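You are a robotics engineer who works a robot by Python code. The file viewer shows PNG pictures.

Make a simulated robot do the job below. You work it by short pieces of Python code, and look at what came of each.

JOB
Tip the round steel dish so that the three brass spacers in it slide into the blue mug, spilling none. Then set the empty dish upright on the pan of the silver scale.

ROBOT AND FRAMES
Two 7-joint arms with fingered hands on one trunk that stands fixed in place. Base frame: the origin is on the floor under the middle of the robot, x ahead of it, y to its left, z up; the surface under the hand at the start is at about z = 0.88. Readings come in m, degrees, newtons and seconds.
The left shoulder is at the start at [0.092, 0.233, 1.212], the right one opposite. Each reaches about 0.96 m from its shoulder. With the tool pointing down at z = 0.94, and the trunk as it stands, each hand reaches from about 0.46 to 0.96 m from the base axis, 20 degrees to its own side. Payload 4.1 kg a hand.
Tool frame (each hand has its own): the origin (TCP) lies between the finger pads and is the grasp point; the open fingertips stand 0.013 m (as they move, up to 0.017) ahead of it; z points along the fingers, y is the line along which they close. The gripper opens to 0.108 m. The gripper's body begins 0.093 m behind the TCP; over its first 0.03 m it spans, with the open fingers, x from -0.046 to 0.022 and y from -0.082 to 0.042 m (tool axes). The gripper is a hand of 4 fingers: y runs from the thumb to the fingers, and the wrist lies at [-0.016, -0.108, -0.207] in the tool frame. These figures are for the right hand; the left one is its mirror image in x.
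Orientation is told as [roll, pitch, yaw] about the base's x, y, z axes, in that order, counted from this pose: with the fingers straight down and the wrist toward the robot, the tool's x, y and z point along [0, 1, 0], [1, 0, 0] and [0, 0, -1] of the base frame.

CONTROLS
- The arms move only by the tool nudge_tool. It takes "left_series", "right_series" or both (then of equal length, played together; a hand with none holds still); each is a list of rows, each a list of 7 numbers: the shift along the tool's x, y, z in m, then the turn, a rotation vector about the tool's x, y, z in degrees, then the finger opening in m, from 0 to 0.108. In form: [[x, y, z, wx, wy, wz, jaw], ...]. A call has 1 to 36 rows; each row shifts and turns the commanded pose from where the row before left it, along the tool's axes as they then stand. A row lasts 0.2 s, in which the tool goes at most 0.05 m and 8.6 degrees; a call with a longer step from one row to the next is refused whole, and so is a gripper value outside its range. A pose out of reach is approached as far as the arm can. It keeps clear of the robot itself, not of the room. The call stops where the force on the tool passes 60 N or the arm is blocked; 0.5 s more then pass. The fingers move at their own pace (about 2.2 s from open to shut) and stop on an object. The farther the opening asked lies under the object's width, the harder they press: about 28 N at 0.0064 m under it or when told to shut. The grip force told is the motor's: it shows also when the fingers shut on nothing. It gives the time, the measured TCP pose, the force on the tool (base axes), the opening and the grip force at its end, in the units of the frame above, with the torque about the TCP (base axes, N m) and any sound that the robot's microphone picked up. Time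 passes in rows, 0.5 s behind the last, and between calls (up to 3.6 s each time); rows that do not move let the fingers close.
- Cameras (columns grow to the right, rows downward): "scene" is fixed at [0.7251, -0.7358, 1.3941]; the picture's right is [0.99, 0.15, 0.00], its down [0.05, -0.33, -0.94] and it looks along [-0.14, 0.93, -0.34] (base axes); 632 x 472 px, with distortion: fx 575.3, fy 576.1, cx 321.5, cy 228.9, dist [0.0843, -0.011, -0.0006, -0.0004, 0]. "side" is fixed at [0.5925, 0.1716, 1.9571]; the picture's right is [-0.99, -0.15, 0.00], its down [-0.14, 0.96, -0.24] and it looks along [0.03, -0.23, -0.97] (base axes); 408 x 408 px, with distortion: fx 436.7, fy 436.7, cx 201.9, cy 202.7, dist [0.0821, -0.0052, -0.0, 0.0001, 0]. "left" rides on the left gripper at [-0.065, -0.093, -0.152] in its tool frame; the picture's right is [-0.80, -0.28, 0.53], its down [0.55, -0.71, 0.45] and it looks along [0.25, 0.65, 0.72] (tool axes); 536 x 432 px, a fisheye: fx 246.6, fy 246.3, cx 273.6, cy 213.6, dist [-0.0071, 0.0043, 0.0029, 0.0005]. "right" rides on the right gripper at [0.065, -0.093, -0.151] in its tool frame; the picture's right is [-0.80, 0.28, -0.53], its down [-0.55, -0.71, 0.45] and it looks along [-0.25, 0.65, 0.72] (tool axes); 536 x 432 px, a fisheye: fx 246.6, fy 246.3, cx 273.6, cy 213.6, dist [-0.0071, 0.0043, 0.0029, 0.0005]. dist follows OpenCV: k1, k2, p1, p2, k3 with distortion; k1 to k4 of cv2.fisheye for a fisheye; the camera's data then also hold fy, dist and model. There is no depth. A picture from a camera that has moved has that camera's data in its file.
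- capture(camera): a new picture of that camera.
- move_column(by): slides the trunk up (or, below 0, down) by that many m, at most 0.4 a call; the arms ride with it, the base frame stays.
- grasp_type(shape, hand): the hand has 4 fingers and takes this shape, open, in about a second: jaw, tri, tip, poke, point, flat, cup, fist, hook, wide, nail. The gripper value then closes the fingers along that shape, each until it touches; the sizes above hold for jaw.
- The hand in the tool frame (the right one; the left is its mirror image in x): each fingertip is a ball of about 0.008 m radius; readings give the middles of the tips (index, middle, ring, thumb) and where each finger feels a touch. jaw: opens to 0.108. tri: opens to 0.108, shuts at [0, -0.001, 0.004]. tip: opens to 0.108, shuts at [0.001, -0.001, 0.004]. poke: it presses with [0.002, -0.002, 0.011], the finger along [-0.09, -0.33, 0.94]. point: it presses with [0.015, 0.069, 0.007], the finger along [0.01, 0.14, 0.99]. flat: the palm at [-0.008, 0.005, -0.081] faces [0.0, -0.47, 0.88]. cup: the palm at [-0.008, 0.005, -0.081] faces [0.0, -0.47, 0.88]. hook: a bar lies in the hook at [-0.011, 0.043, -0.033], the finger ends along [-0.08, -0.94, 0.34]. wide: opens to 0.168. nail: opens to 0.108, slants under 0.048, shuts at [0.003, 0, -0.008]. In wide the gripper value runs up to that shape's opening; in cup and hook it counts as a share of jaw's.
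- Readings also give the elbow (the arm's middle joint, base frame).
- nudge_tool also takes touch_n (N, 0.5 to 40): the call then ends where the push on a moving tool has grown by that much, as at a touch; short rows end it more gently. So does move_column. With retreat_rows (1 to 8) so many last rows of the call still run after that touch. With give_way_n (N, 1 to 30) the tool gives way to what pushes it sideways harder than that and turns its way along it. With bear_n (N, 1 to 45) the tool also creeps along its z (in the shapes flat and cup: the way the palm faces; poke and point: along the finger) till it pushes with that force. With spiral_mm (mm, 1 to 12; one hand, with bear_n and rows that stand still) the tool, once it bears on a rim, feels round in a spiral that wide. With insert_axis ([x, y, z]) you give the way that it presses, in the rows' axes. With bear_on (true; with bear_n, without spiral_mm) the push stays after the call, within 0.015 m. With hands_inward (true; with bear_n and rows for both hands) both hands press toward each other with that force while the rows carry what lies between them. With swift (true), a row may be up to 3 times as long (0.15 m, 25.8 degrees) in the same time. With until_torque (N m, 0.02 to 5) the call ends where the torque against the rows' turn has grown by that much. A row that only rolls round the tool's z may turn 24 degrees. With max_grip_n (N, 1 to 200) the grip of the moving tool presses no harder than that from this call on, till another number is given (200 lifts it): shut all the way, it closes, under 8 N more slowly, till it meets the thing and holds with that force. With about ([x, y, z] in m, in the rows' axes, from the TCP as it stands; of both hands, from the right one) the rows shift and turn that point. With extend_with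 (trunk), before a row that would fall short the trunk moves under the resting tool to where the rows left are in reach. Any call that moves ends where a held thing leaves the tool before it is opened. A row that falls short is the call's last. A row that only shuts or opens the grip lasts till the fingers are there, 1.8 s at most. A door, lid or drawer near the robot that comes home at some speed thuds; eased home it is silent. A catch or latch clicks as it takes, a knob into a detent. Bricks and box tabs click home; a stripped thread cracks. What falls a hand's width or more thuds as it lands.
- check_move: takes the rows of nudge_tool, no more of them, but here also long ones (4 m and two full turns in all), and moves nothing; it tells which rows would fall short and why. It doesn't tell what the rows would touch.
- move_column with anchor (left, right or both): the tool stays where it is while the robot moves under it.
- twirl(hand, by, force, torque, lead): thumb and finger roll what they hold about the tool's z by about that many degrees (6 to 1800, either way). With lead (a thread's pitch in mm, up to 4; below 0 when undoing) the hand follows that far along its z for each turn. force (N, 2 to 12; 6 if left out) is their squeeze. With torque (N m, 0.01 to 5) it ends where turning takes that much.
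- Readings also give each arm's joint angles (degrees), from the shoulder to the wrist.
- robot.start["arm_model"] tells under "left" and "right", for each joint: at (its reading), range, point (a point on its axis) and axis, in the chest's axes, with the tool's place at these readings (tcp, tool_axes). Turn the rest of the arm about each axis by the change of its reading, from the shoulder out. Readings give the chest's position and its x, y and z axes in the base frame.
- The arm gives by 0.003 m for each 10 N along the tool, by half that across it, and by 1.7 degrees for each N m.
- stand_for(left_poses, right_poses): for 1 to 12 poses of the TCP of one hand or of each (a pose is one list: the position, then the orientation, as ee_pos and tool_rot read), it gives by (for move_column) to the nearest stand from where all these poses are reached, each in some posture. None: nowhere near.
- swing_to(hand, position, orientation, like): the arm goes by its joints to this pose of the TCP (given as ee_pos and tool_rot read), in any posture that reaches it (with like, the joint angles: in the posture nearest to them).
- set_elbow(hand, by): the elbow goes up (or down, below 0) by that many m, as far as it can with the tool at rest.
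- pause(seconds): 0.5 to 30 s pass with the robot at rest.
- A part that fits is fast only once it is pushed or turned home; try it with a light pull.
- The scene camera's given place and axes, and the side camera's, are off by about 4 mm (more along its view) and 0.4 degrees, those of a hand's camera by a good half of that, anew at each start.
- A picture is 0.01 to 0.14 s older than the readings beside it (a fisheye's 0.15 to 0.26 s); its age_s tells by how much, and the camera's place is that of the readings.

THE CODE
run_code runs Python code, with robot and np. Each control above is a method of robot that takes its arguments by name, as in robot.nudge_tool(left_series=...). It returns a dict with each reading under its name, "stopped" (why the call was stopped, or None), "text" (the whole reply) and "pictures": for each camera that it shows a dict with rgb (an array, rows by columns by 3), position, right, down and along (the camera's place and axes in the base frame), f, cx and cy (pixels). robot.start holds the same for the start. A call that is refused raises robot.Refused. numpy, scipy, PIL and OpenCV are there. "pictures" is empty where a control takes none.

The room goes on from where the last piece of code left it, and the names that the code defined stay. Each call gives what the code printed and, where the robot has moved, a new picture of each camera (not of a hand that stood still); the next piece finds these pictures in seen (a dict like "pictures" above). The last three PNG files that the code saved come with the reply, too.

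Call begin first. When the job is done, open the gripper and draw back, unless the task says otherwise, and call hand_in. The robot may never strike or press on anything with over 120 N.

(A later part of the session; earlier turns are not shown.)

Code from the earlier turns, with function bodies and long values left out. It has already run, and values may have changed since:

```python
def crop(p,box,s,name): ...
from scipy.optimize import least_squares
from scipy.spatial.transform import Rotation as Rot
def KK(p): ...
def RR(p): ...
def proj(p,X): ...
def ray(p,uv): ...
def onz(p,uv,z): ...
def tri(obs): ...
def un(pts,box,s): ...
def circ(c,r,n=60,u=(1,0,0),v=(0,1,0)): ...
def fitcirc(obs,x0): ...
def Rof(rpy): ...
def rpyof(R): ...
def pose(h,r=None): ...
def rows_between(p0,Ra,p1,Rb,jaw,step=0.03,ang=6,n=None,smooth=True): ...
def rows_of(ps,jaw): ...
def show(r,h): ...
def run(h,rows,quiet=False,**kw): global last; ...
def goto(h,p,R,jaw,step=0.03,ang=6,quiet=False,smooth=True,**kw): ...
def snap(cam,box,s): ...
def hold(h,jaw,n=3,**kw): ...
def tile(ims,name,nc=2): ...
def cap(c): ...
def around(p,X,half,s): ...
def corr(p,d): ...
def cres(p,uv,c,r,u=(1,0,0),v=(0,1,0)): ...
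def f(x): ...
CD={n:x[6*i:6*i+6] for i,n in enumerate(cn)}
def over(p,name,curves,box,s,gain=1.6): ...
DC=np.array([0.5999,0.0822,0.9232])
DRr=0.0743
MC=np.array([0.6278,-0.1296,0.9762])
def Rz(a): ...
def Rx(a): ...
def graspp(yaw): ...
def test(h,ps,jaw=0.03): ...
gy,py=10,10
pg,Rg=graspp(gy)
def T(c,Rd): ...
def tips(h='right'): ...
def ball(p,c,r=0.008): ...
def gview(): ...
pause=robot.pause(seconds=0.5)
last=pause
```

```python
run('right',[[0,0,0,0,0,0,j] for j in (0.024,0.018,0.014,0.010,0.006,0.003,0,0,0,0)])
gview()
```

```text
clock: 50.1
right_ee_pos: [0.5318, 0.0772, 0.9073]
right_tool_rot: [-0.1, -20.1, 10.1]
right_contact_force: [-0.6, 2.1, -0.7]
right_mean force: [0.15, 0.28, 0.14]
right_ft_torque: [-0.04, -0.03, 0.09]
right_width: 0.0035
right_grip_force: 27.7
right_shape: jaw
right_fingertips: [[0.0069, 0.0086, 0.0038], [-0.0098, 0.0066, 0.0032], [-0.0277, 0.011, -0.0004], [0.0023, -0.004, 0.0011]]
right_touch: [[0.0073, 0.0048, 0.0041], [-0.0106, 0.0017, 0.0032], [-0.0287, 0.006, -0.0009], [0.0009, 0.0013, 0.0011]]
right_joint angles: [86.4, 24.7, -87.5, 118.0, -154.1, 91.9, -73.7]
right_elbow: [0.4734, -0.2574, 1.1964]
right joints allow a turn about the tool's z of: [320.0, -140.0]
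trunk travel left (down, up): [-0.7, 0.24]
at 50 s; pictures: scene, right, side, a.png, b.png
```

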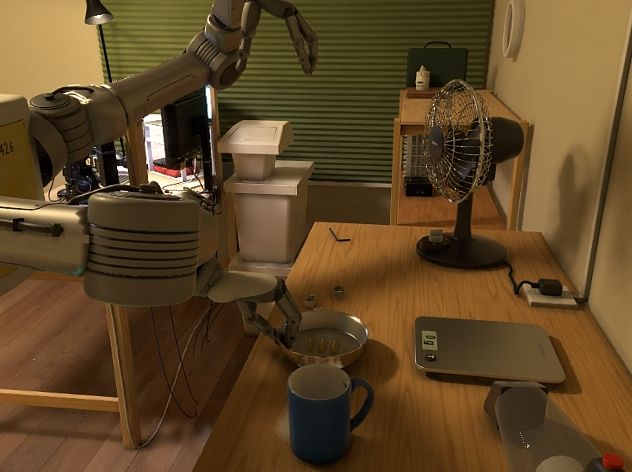

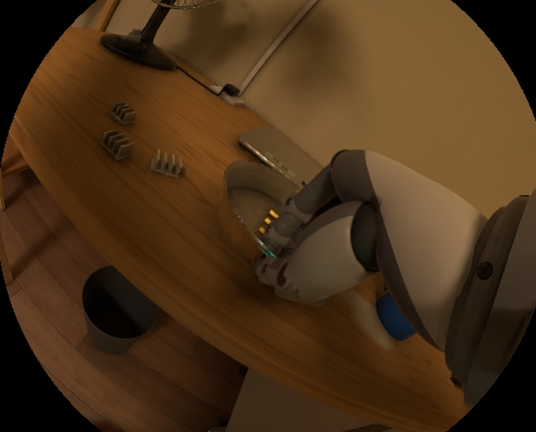

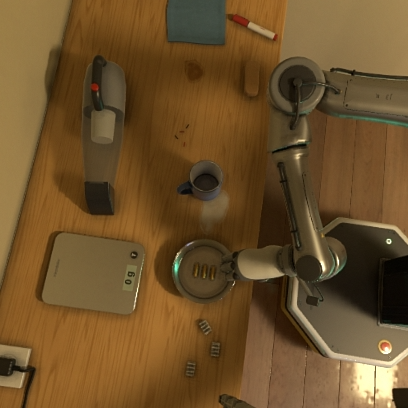

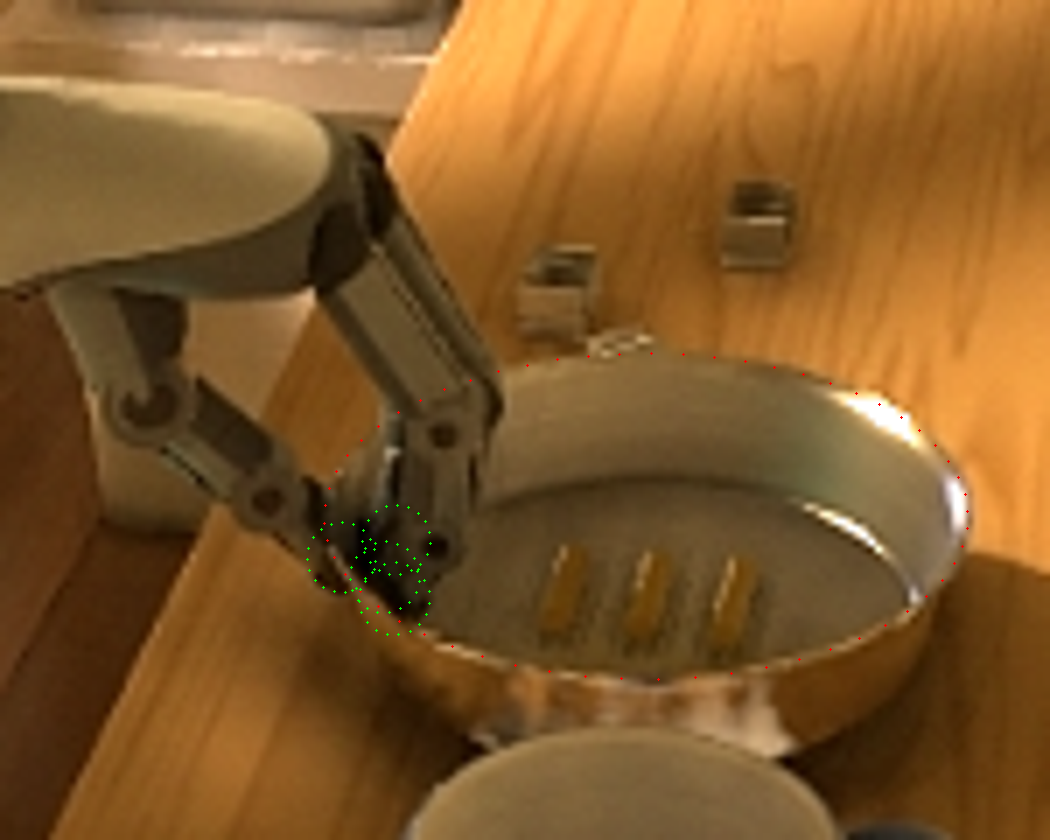

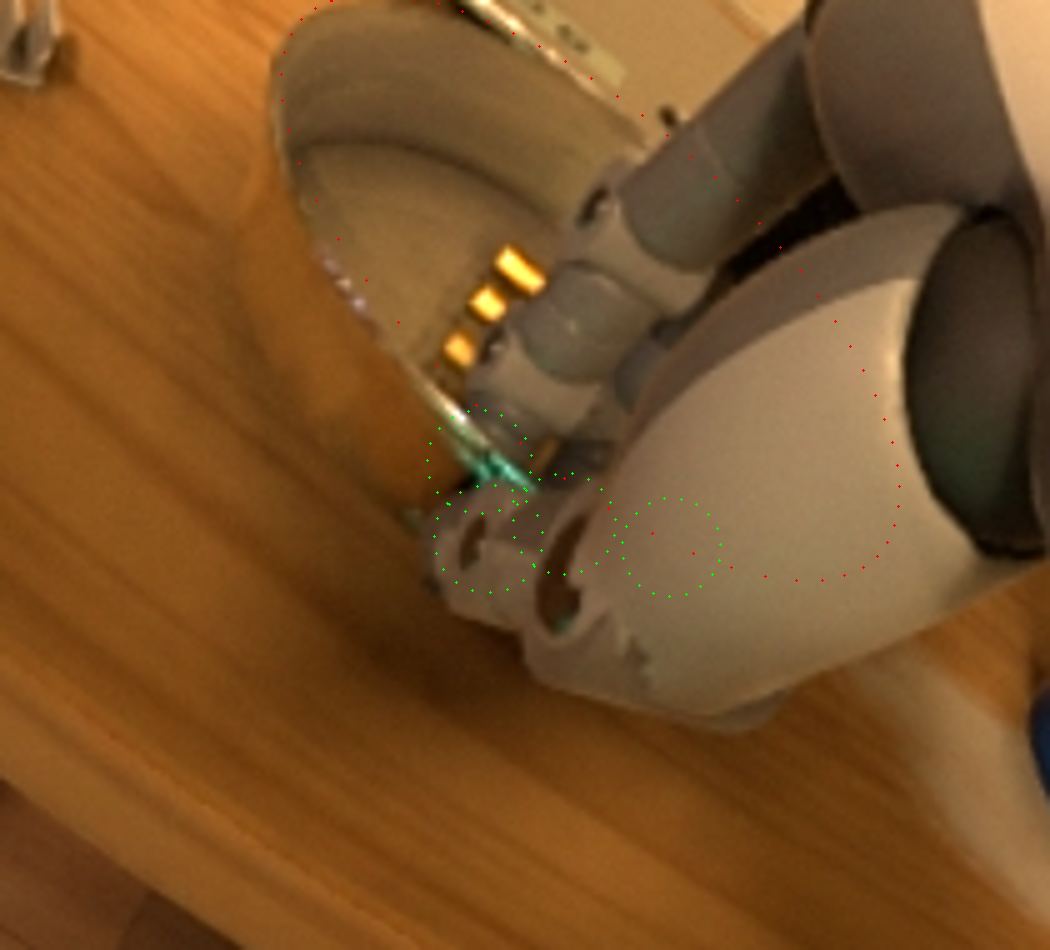

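```python
PG,RG=pose('right')
goto('right',PG+[0,0,0.025],RG,0,step=0.004)
last=robot.pause(seconds=1.5); show(last,'right')
p,R=pose('right')
ps=cap('scene'); pr=cap('right'); pd=cap('side')
c=p+R@RG.T@(DC-PG)
over(ps,'scene',[(circ(c,DRr),'red')],(240,270,390,385),7).save('a.png')
over(pr,'right',[(circ(c,DRr),'red')],(190,140,380,330),5).save('b.png')
over(pd,'side',[(circ(c,DRr),'red')],(160,225,260,320),8).save('c.png')
```

```text
clock: 52.6
right_ee_pos: [0.5302, 0.076, 0.9332]
right_tool_rot: [0.0, -20.0, 10.1]
right_contact_force: [-0.9, -0.3, -1.0]
right_ft_torque: [-0.03, 0.03, -0.01]
right_width: 0.0035
right_grip_force: 28.1
right_shape: jaw
right_fingertips: [[0.0053, 0.0102, 0.0042], [-0.0098, 0.0066, 0.0032], [-0.028, 0.0101, -0.0003], [0.0022, -0.0036, 0.0009]]
right_touch: [[0.0083, 0.0061, 0.0025], [-0.0093, 0.0025, 0.0014], [-0.0282, 0.0041, -0.002], [0.0007, 0.0011, 0.0017]]
right_joint angles: [88.6, 25.9, -85.5, 119.0, -150.9, 92.5, -74.5]
right_elbow: [0.4746, -0.2595, 1.2168]
right joints allow a turn about the tool's z of: [320.0, -140.0]
trunk travel left (down, up): [-0.7, 0.24]
  stopped None
  clock 54.1
  right_ee_pos [0.5304, 0.076, 0.9331]
  right_tool_rot [0.0, -20.0, 10.1]
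  right_contact_force [0.3, -1.2, -1.6]
  right_mean force [0.03, -0.36, -1.47]
  right_ft_torque [-0.04, 0.05, -0.09]
  right_width 0.0047
  right_grip_force 28.4
  right_shape jaw
  right_fingertips [[0.0094, 0.0097, 0.004], [-0.0098, 0.0073, 0.002], [-0.0277, 0.0094, -0.0003], [0.0019, -0.0041, 0.0019]]
  right_touch [[0.0102, 0.0059, 0.0035], [-0.0099, 0.001, 0.0011], [-0.0289, 0.004, -0.0008], [0.0007, 0.0007, 0.002]]
  right_joint angles [88.6, 25.9, -85.5, 119.0, -150.9, 92.5, -74.5]
  right_elbow [0.4773, -0.2622, 1.2144]
at 54 s; pictures: scene, right, side, a.png, b.png, c.png
```

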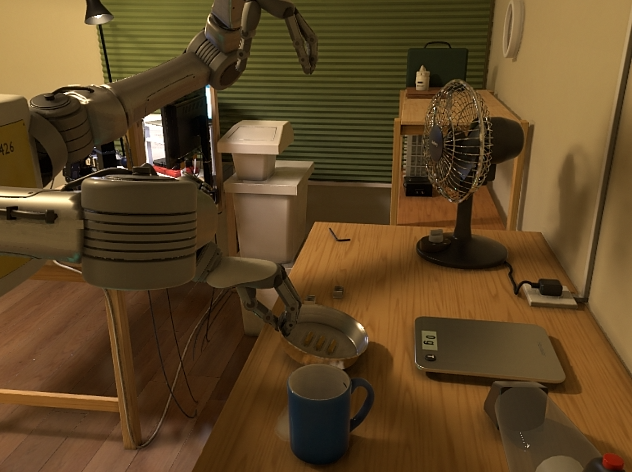

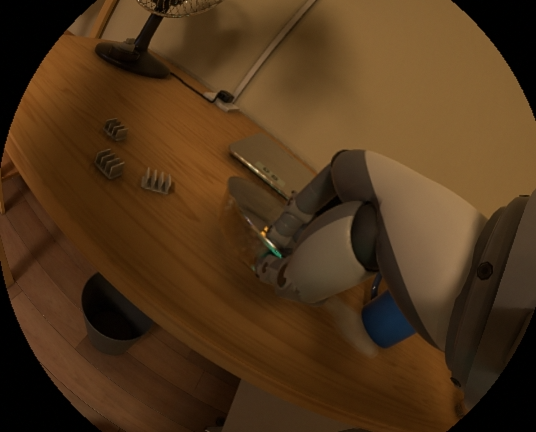

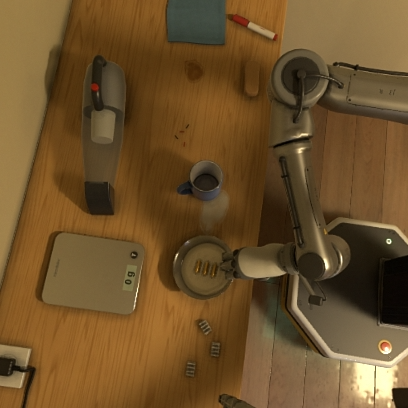

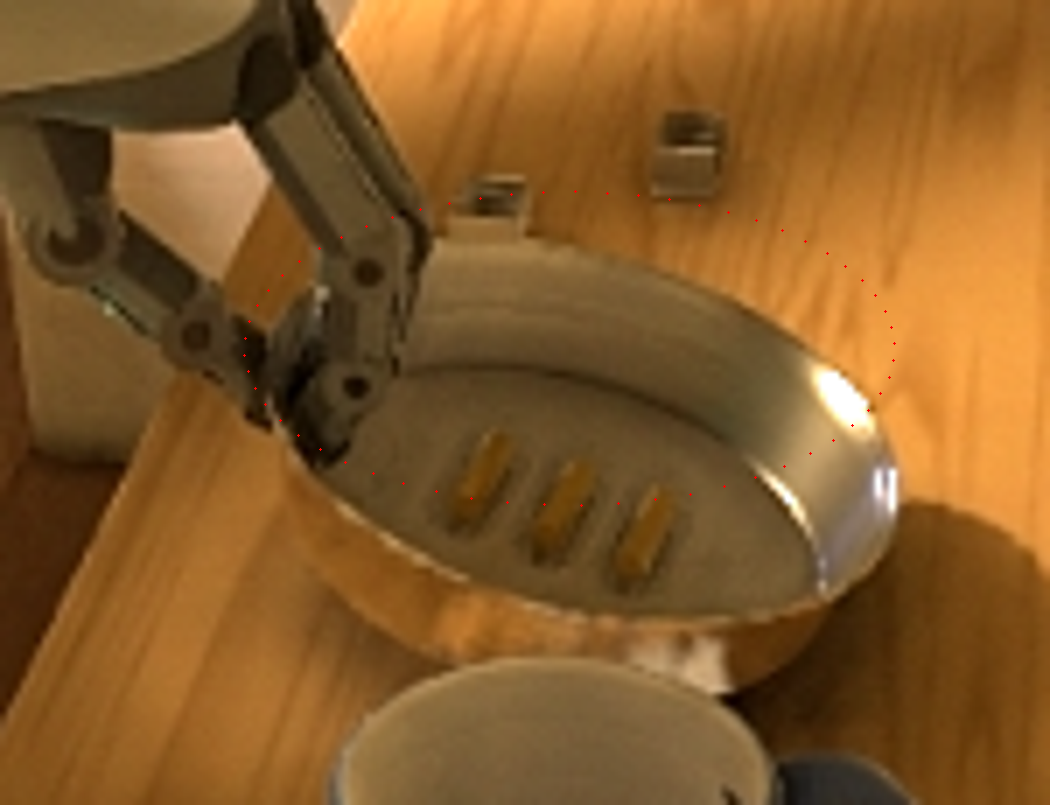

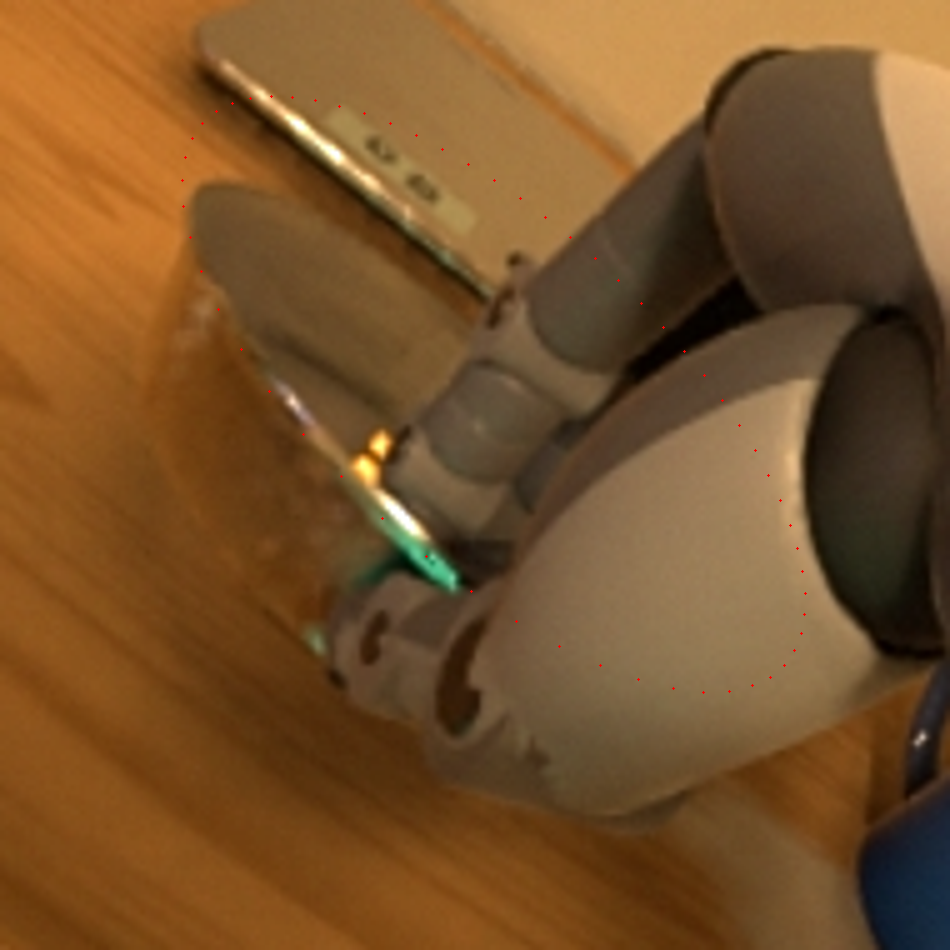

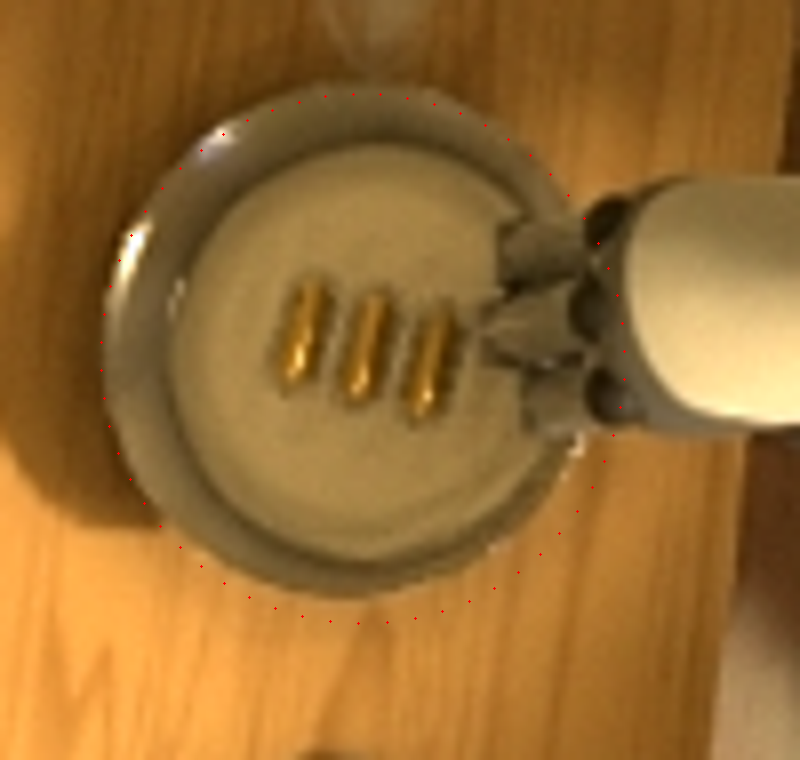

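```python
def frame(n):
    n=n/np.linalg.norm(n); u=np.cross(n,[1.,0.02,0.01]); u/=np.linalg.norm(u); return u,np.cross(n,u),n
def dcurves(c,n,k=60):
    u,v,n=frame(n); return circ(c,DRr,k,u,v),circ(c-0.0281*n,0.0626,k,u,v)
def fitdish(obs,c0,n0):
    # obs: (picture, camera name, rim px, floor px)
    u0,v0,n0=frame(np.array(n0,float))
    def g(x):
        u,v,n=frame(n0+x[3]*u0+x[4]*v0); o=[]
        for p,name,a,b in obs:
            q=corr(p,CD[name])
            if len(a): o+=list(cres(q,a,x[:3],DRr,u,v))
            if len(b): o+=list(cres(q,b,x[:3]-0.0281*n,0.0626,u,v))
        return np.array(o)
    r=least_squares(g,np.r_[c0,0,0],x_scale=[.01,.01,.01,.1,.1],loss='soft_l1',f_scale=0.5)
    n=frame(n0+r.x[3]*u0+r.x[4]*v0)[2]; print('fit',r.x[:3],n,'tilt',np.degrees(np.arccos(n[2])),'res',np.round(r.fun,1)); return r.x[:3],n
a_=((240,270),7); c_=((160,225),8)
c1,n1=fitdish([(ps,'scene',un([(540,240),(720,295),(850,385),(900,500),(820,600),(680,622),(480,583),(350,510)],*a_),un([(480,365),(650,400),(770,475),(825,580)],*a_)),
(pd,'side',un([(360,82),(104,340),(335,598),(500,552),(180,160),(175,525)],*c_),un([(380,142),(168,345),(370,562),(230,200)],*c_))],c,[0.2,0,1])
print('low floor edge z',dcurves(c1,n1)[1][:,2].min())
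def load(n=4):
    global last
    F=[];M=[]
    for i in range(n):
        last=robot.pause(seconds=0.5); F.append(last['right_mean force']); M.append(last['right_ft_torque'])
    print('F',np.mean(F,0),'M',np.mean(M,0))
load(6)
p,R=pose('right')
print(test('right',[(p,Rof([0,-40,10]))],0)); print(test('right',[(p,Rof([0,-45,25]))],0))
ps2=cap('scene'); over(ps2,'scene',[(k,'red') for k in dcurves(c1,n1)],(240,270,390,385),7).save('a.png')
```

```text
fit [0.6031 0.0745 0.9318] [ 0.2233 -0.0281  0.9744] tilt 13.004398243585054 res [ 0.6 -0.1 -0.  -0.1  0.3 -0.1 -0.   0.  -0.1 -0.1  0.   0.4  0.  -0.1  0.1  0.7 -0.  -0.1 -0.2 -0.1 -0.3  0.3]
low floor edge z 0.8903736589537653
F [-0.0167 -0.     -1.5   ] M [-0.015   0.0567 -0.0233]
every row is in reach
right fingertips at the last pose, as now bent (base frame): [[0.539, 0.086, 0.937], [0.54, 0.068, 0.935], [0.545, 0.051, 0.939], [0.528, 0.078, 0.929]]
every row is in reach
right fingertips at the last pose, as now bent (base frame): [[0.536, 0.088, 0.938], [0.542, 0.071, 0.936], [0.55, 0.055, 0.94], [0.528, 0.077, 0.929]]
at 57 s; pictures: scene, side, a.png
```

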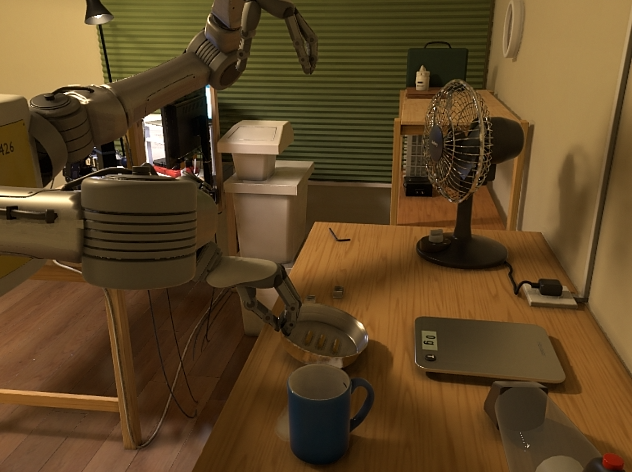

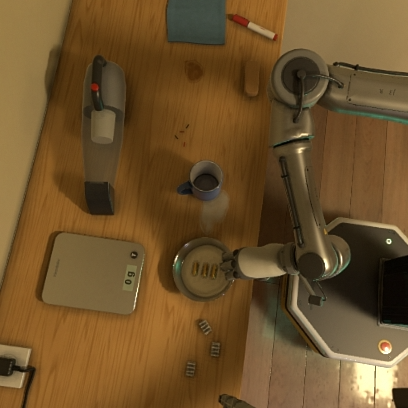

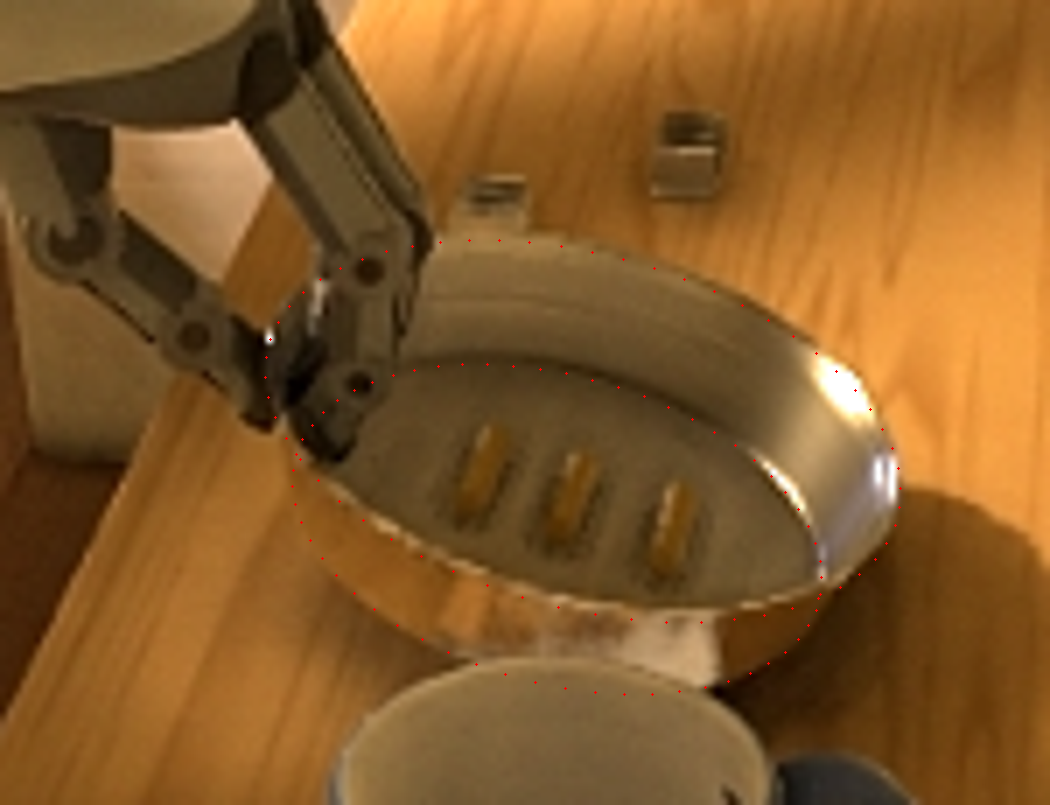

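```python
p,R=pose('right')
goto('right',p,Rof([0,-34,10]),0,ang=2)
ims=[]
for i in range(3):
    ps=cap('scene'); ims.append(over(ps,'scene',[(circ(DC+[0,0,0.025],DRr),'red')],(240,270,390,385),4)); load(3)
ps=cap('scene'); ims.append(over(ps,'scene',[(circ(DC+[0,0,0.025],DRr),'red')],(240,270,390,385),4)); tile(ims,'a.png'); show(last,'right')
```

```text
clock: 60.1
right_ee_pos: [0.5309, 0.077, 0.932]
right_tool_rot: [-0.3, -33.9, 10.4]
right_contact_force: [0.7, 0.7, -2.4]
right_ft_torque: [0.01, 0.12, 0.02]
right_width: 0.0048
right_grip_force: 27.9
right_shape: jaw
right_fingertips: [[0.0068, 0.01, 0.0036], [-0.0101, 0.0066, 0.0038], [-0.0266, 0.0098, 0.0], [0.0019, -0.0057, 0.0017]]
right_touch: [[0.0084, 0.0069, 0.0027], [-0.009, 0.0016, -0.0005], [-0.028, 0.0056, -0.0023], [0.0005, 0.0001, 0.0041]]
right_joint angles: [98.8, 17.9, -101.9, 121.8, -160.0, 99.9, -54.5]
right_elbow: [0.4734, -0.1913, 1.2601]
right joints allow a turn about the tool's z of: [310.0, -20.0]
trunk travel left (down, up): [-0.7, 0.24]
F [-0.0733  0.4533 -2.2533] M [0.0133 0.1333 0.0433]
F [-0.1267  0.24   -2.6433] M [0.     0.15   0.0267]
F [-0.3433  0.4133 -2.1367] M [-0.01    0.1267 -0.0133]
  stopped None
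  clock 64.7
  right_ee_pos [0.5314, 0.077, 0.9317]
  right_tool_rot [-0.5, -34.1, 10.0]
  right_contact_force [-0.7, -0.3, -2.2]
  right_mean force [-0.22, 0.06, -2.23]
  right_ft_torque [0.01, 0.14, 0.01]
  right_width 0.0048
  right_grip_force 27.8
  right_shape jaw
  right_fingertips [[0.0052, 0.0104, 0.004], [-0.0098, 0.007, 0.0033], [-0.0276, 0.0092, -0.0001], [0.002, -0.0056, 0.0007]]
  right_touch [[0.0071, 0.0061, 0.0019], [-0.0085, 0.0022, 0.0001], [-0.0284, 0.0051, -0.0022], [-0.0002, 0.0012, 0.0046]]
  right_joint angles [98.7, 17.6, -101.9, 121.5, -159.9, 100.4, -54.4]
  right_elbow [0.4693, -0.1904, 1.2635]
at 65 s; pictures: scene, right, side, a.png
```

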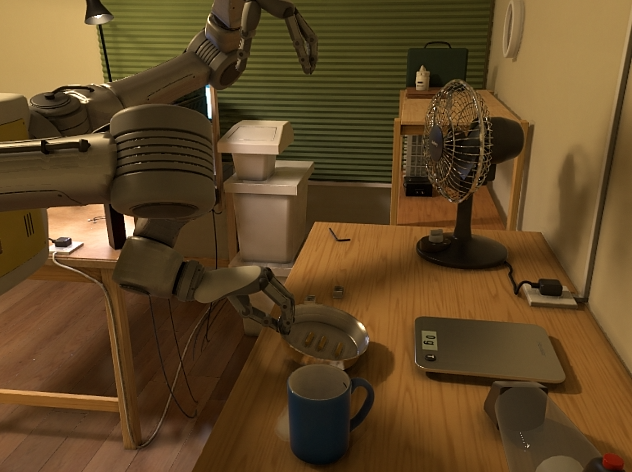

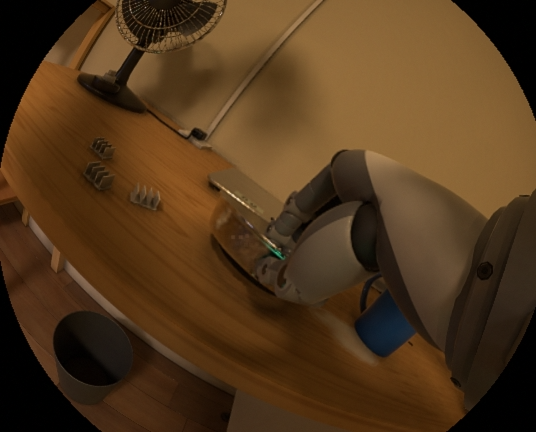

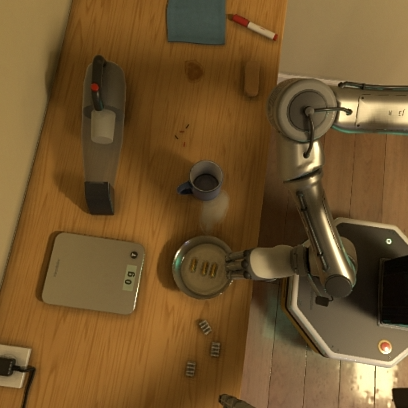

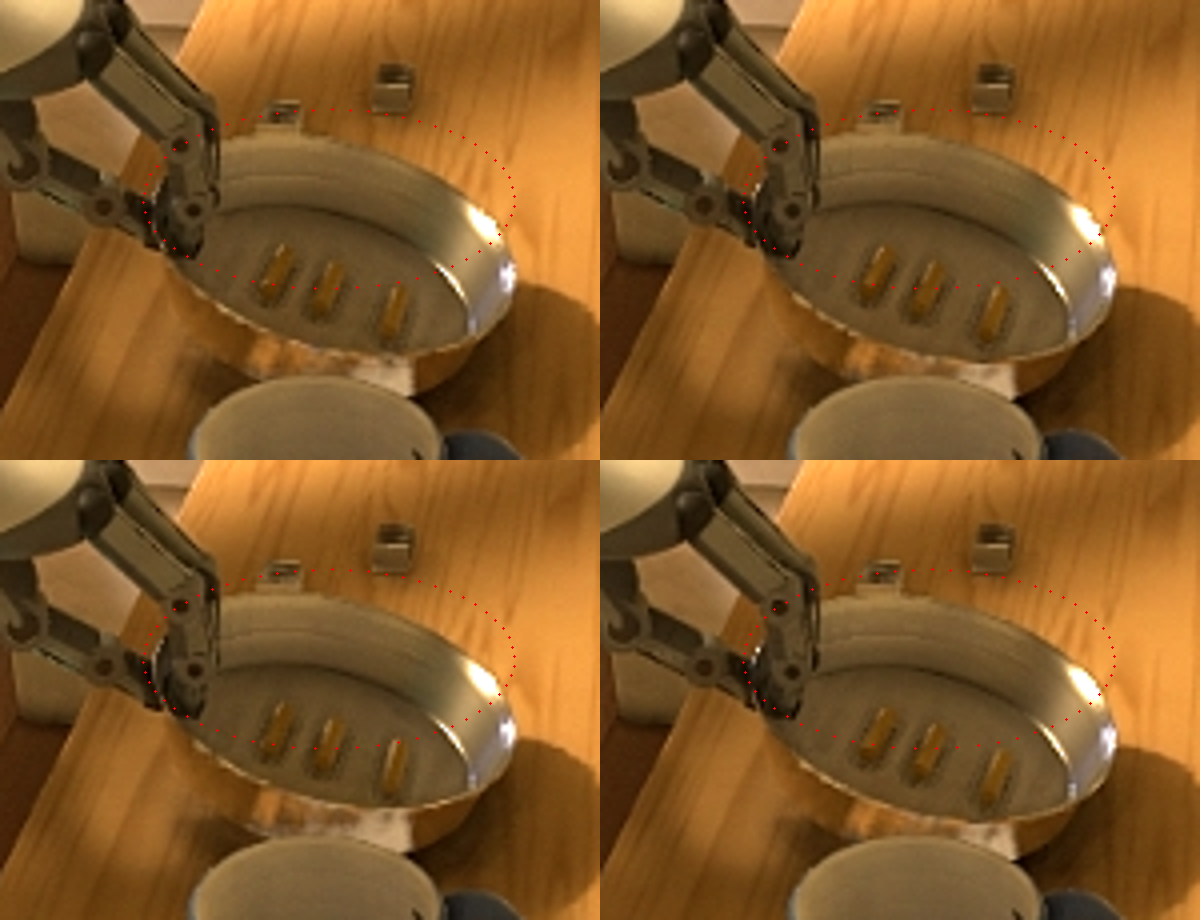

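```python
def Ry(a): return Rot.from_euler('y',a,degrees=True).as_matrix()
LIP=np.array([0.0743+0.0686,0,0.016])   # far lip from the pinch, dish axes
def sag(t,k=30): return k*(0.068*np.cos(np.radians(t))-0.012*np.sin(np.radians(t)))/0.066
def pourpose(t,yaw,lip):
    return lip-Rz(yaw)@Ry(t)@LIP, Rof([0,t-sag(t)-20,yaw])
p,R=pose('right')
for yaw in (20,0,-20,-40,-60,-75,-90):
    ps=[(p+[0.02,0,0.16],Rof([0,-15,10]))]
    for t in (40,55,70,85,100,112):
        ps.append(pourpose(t,yaw,MC+[0,0,0.012+max(0,0.045*(1-t/70))]))
    print(yaw,test('right',ps,0).split('right fingertips')[0])
ps=cap('scene'); pd=cap('side')
over(ps,'scene',[],(240,270,390,385),7).save('a.png')
over(pd,'side',[],(160,225,260,320),8).save('c.png')
over(cap('right'),'right',[],(190,160,380,330),5,2.2).save('b.png')
```

```text
20 right hand would fall short: row 5, 6, 7 (row 5: joint 6, 7 at its end (1 is at the shoulder); short by 0.005 m and 3.0 degrees; no clear posture reaches the last pose from here; with extend_with the robot looks for a place from which the rows are in reach)

0 right hand would fall short: row 6, 7 (row 6: joint 6 at its end (1 is at the shoulder); short by 0.029 m and 17.0 degrees; no clear posture reaches the last pose from here; with extend_with the robot looks for a place from which the rows are in reach)

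-20 right hand would fall short: row 6, 7 (row 6: joint 3, 6 at its end (1 is at the shoulder); short by 0.018 m and 11.0 degrees; no clear posture reaches the last pose from here; with extend_with the robot looks for a place from which the rows are in reach)

-40 right hand would fall short: row 7 (row 7: joint 3, 6 at its end (1 is at the shoulder); short by 0.025 m and 14.0 degrees; no clear posture reaches the last pose from here; it does with the tool turned by [-7.0, 6.0, -28.0] degrees about the base axes; with extend_with the robot looks for a place from which the rows are in reach)

-60 every row is in reach

-75 every row is in reach

-90 every row is in reach
at 65 s; pictures: scene, side, a.png, c.png, b.png
```

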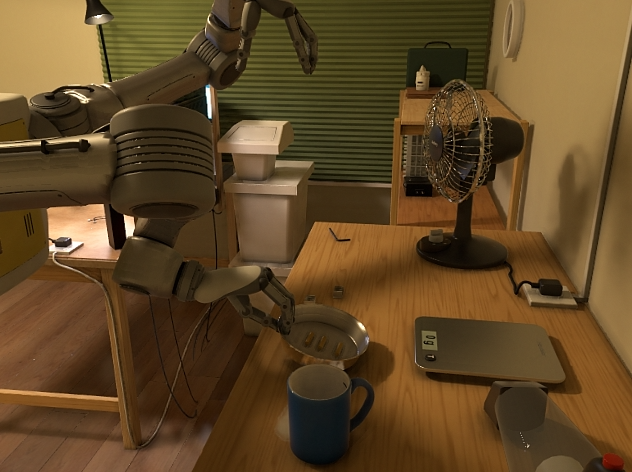

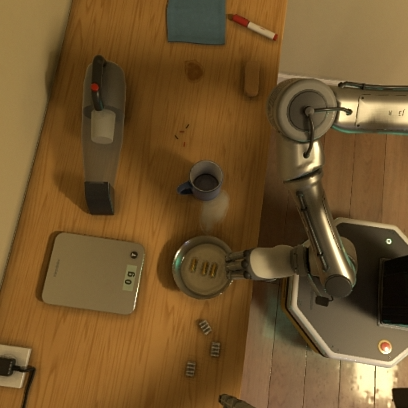

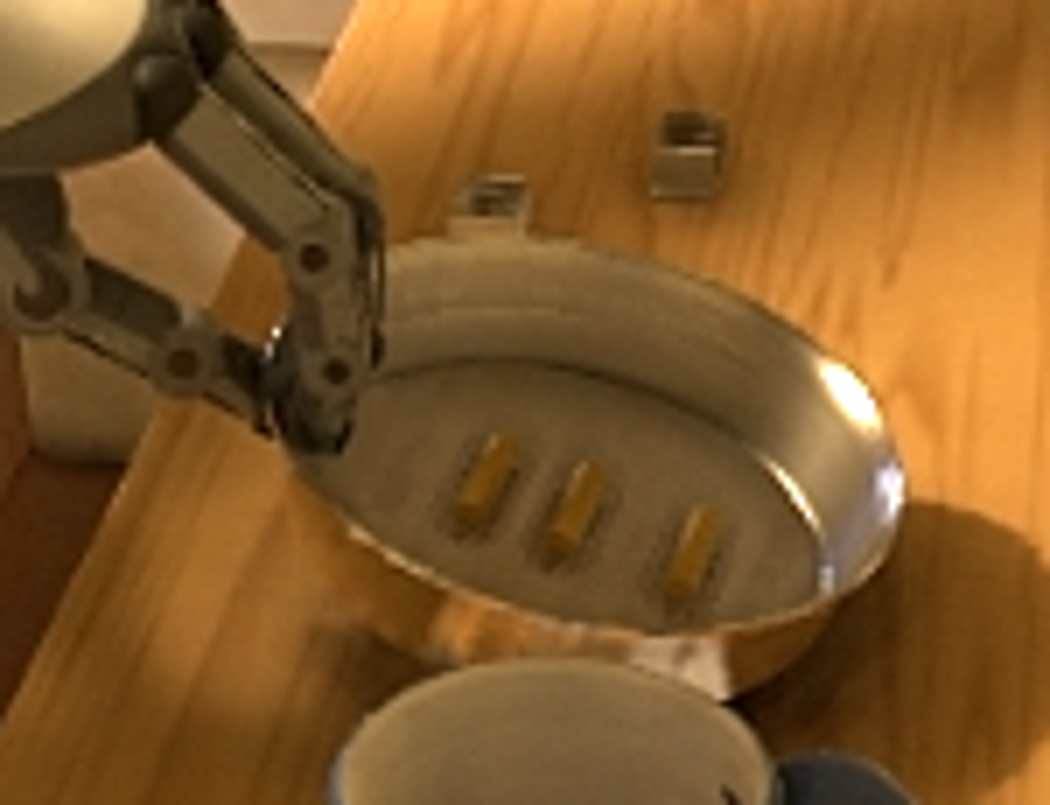

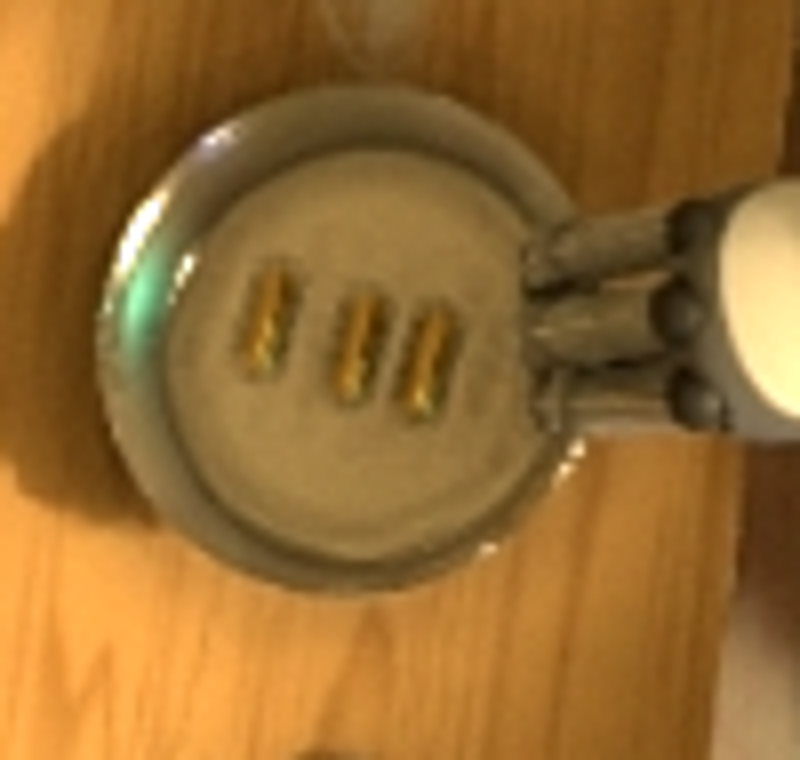

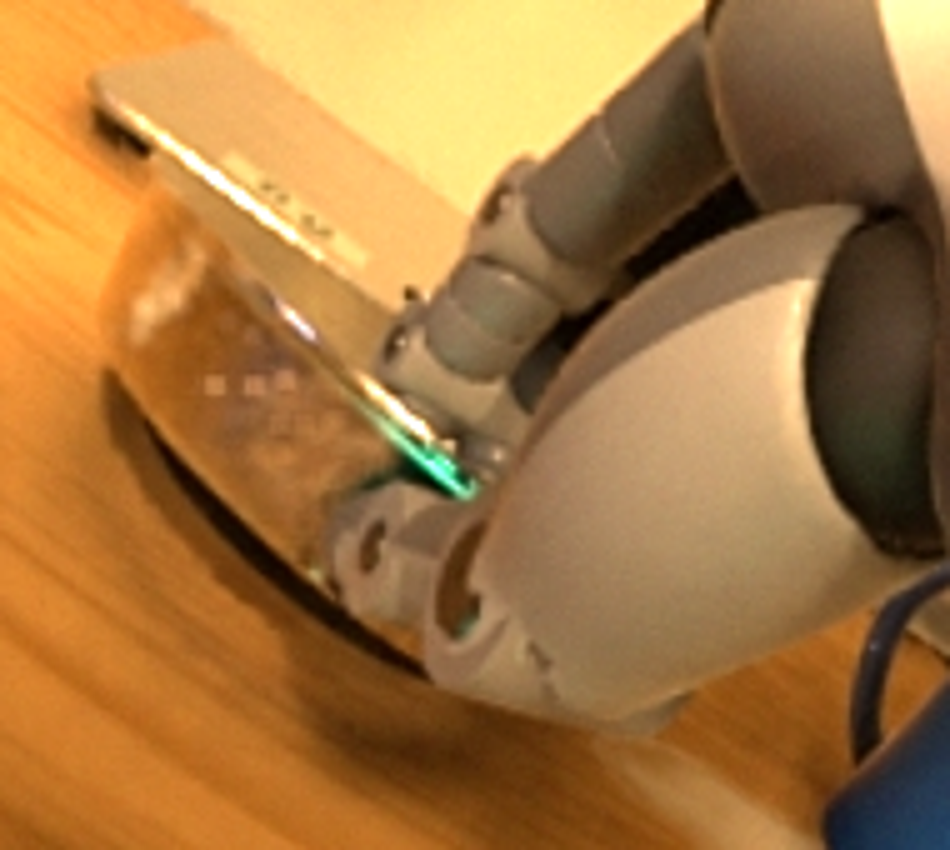

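```python
p,R=pose('right')
goto('right',p+[0.005,0,0.03],Rof([0,-34,10]),0,step=0.005)
ims=[];ims2=[]
for i in range(4):
    ps=cap('scene'); ims.append(over(ps,'scene',[],(240,255,390,370),4)); ims2.append(over(cap('right'),'right',[],(190,170,340,320),4,2.2))
    if i<3: load(4); print(last['right_touch'])
tile(ims,'a.png'); tile(ims2,'b.png')
```

```text
clock: 67.2
right_ee_pos: [0.5373, 0.076, 0.9623]
right_tool_rot: [0.2, -34.1, 10.1]
right_contact_force: [-0.4, -0.3, -2.7]
right_ft_torque: [-0.01, 0.23, 0.02]
right_width: 0.0052
right_grip_force: 27.8
right_shape: jaw
right_fingertips: [[0.0064, 0.0095, 0.003], [-0.0098, 0.007, 0.0033], [-0.0276, 0.0092, -0.0001], [0.002, -0.0056, 0.0007]]
right_touch: [[0.0069, 0.0072, 0.0004], [-0.0085, 0.0019, 0.0], [-0.0278, 0.0042, -0.0023], [0.0002, -0.0016, 0.0036]]
right_joint angles: [110.8, 16.8, -106.7, 122.3, -151.7, 94.3, -45.2]
right_elbow: [0.4545, -0.1625, 1.3313]
right joints allow a turn about the tool's z of: [310.0, -30.0]
trunk travel left (down, up): [-0.7, 0.24]
F [-0.11   -0.0475 -3.095 ] M [ 0.01    0.2125 -0.0125]
[[0.0121, 0.0073, 0.0003], [-0.0085, 0.0015, -0.0004], [-0.0283, 0.0068, -0.0011], [0.0015, -0.0013, 0.0043]]
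F [-0.1075  0.1975 -3.22  ] M [-0.005   0.2125  0.0025]
[[0.0098, 0.008, -0.0002], [-0.0075, 0.0023, 0.0], [-0.0279, 0.0056, -0.0013], [-0.0001, -0.0007, 0.0043]]
F [-0.225  -0.03   -3.1875] M [0.0275 0.2025 0.005 ]
[[0.0089, 0.0083, -0.0005], [-0.0071, 0.0022, -0.0005], [-0.0283, 0.004, -0.0022], [0.0004, -0.0002, 0.0046]]
at 73 s; pictures: scene, right, side, a.png, b.png
```

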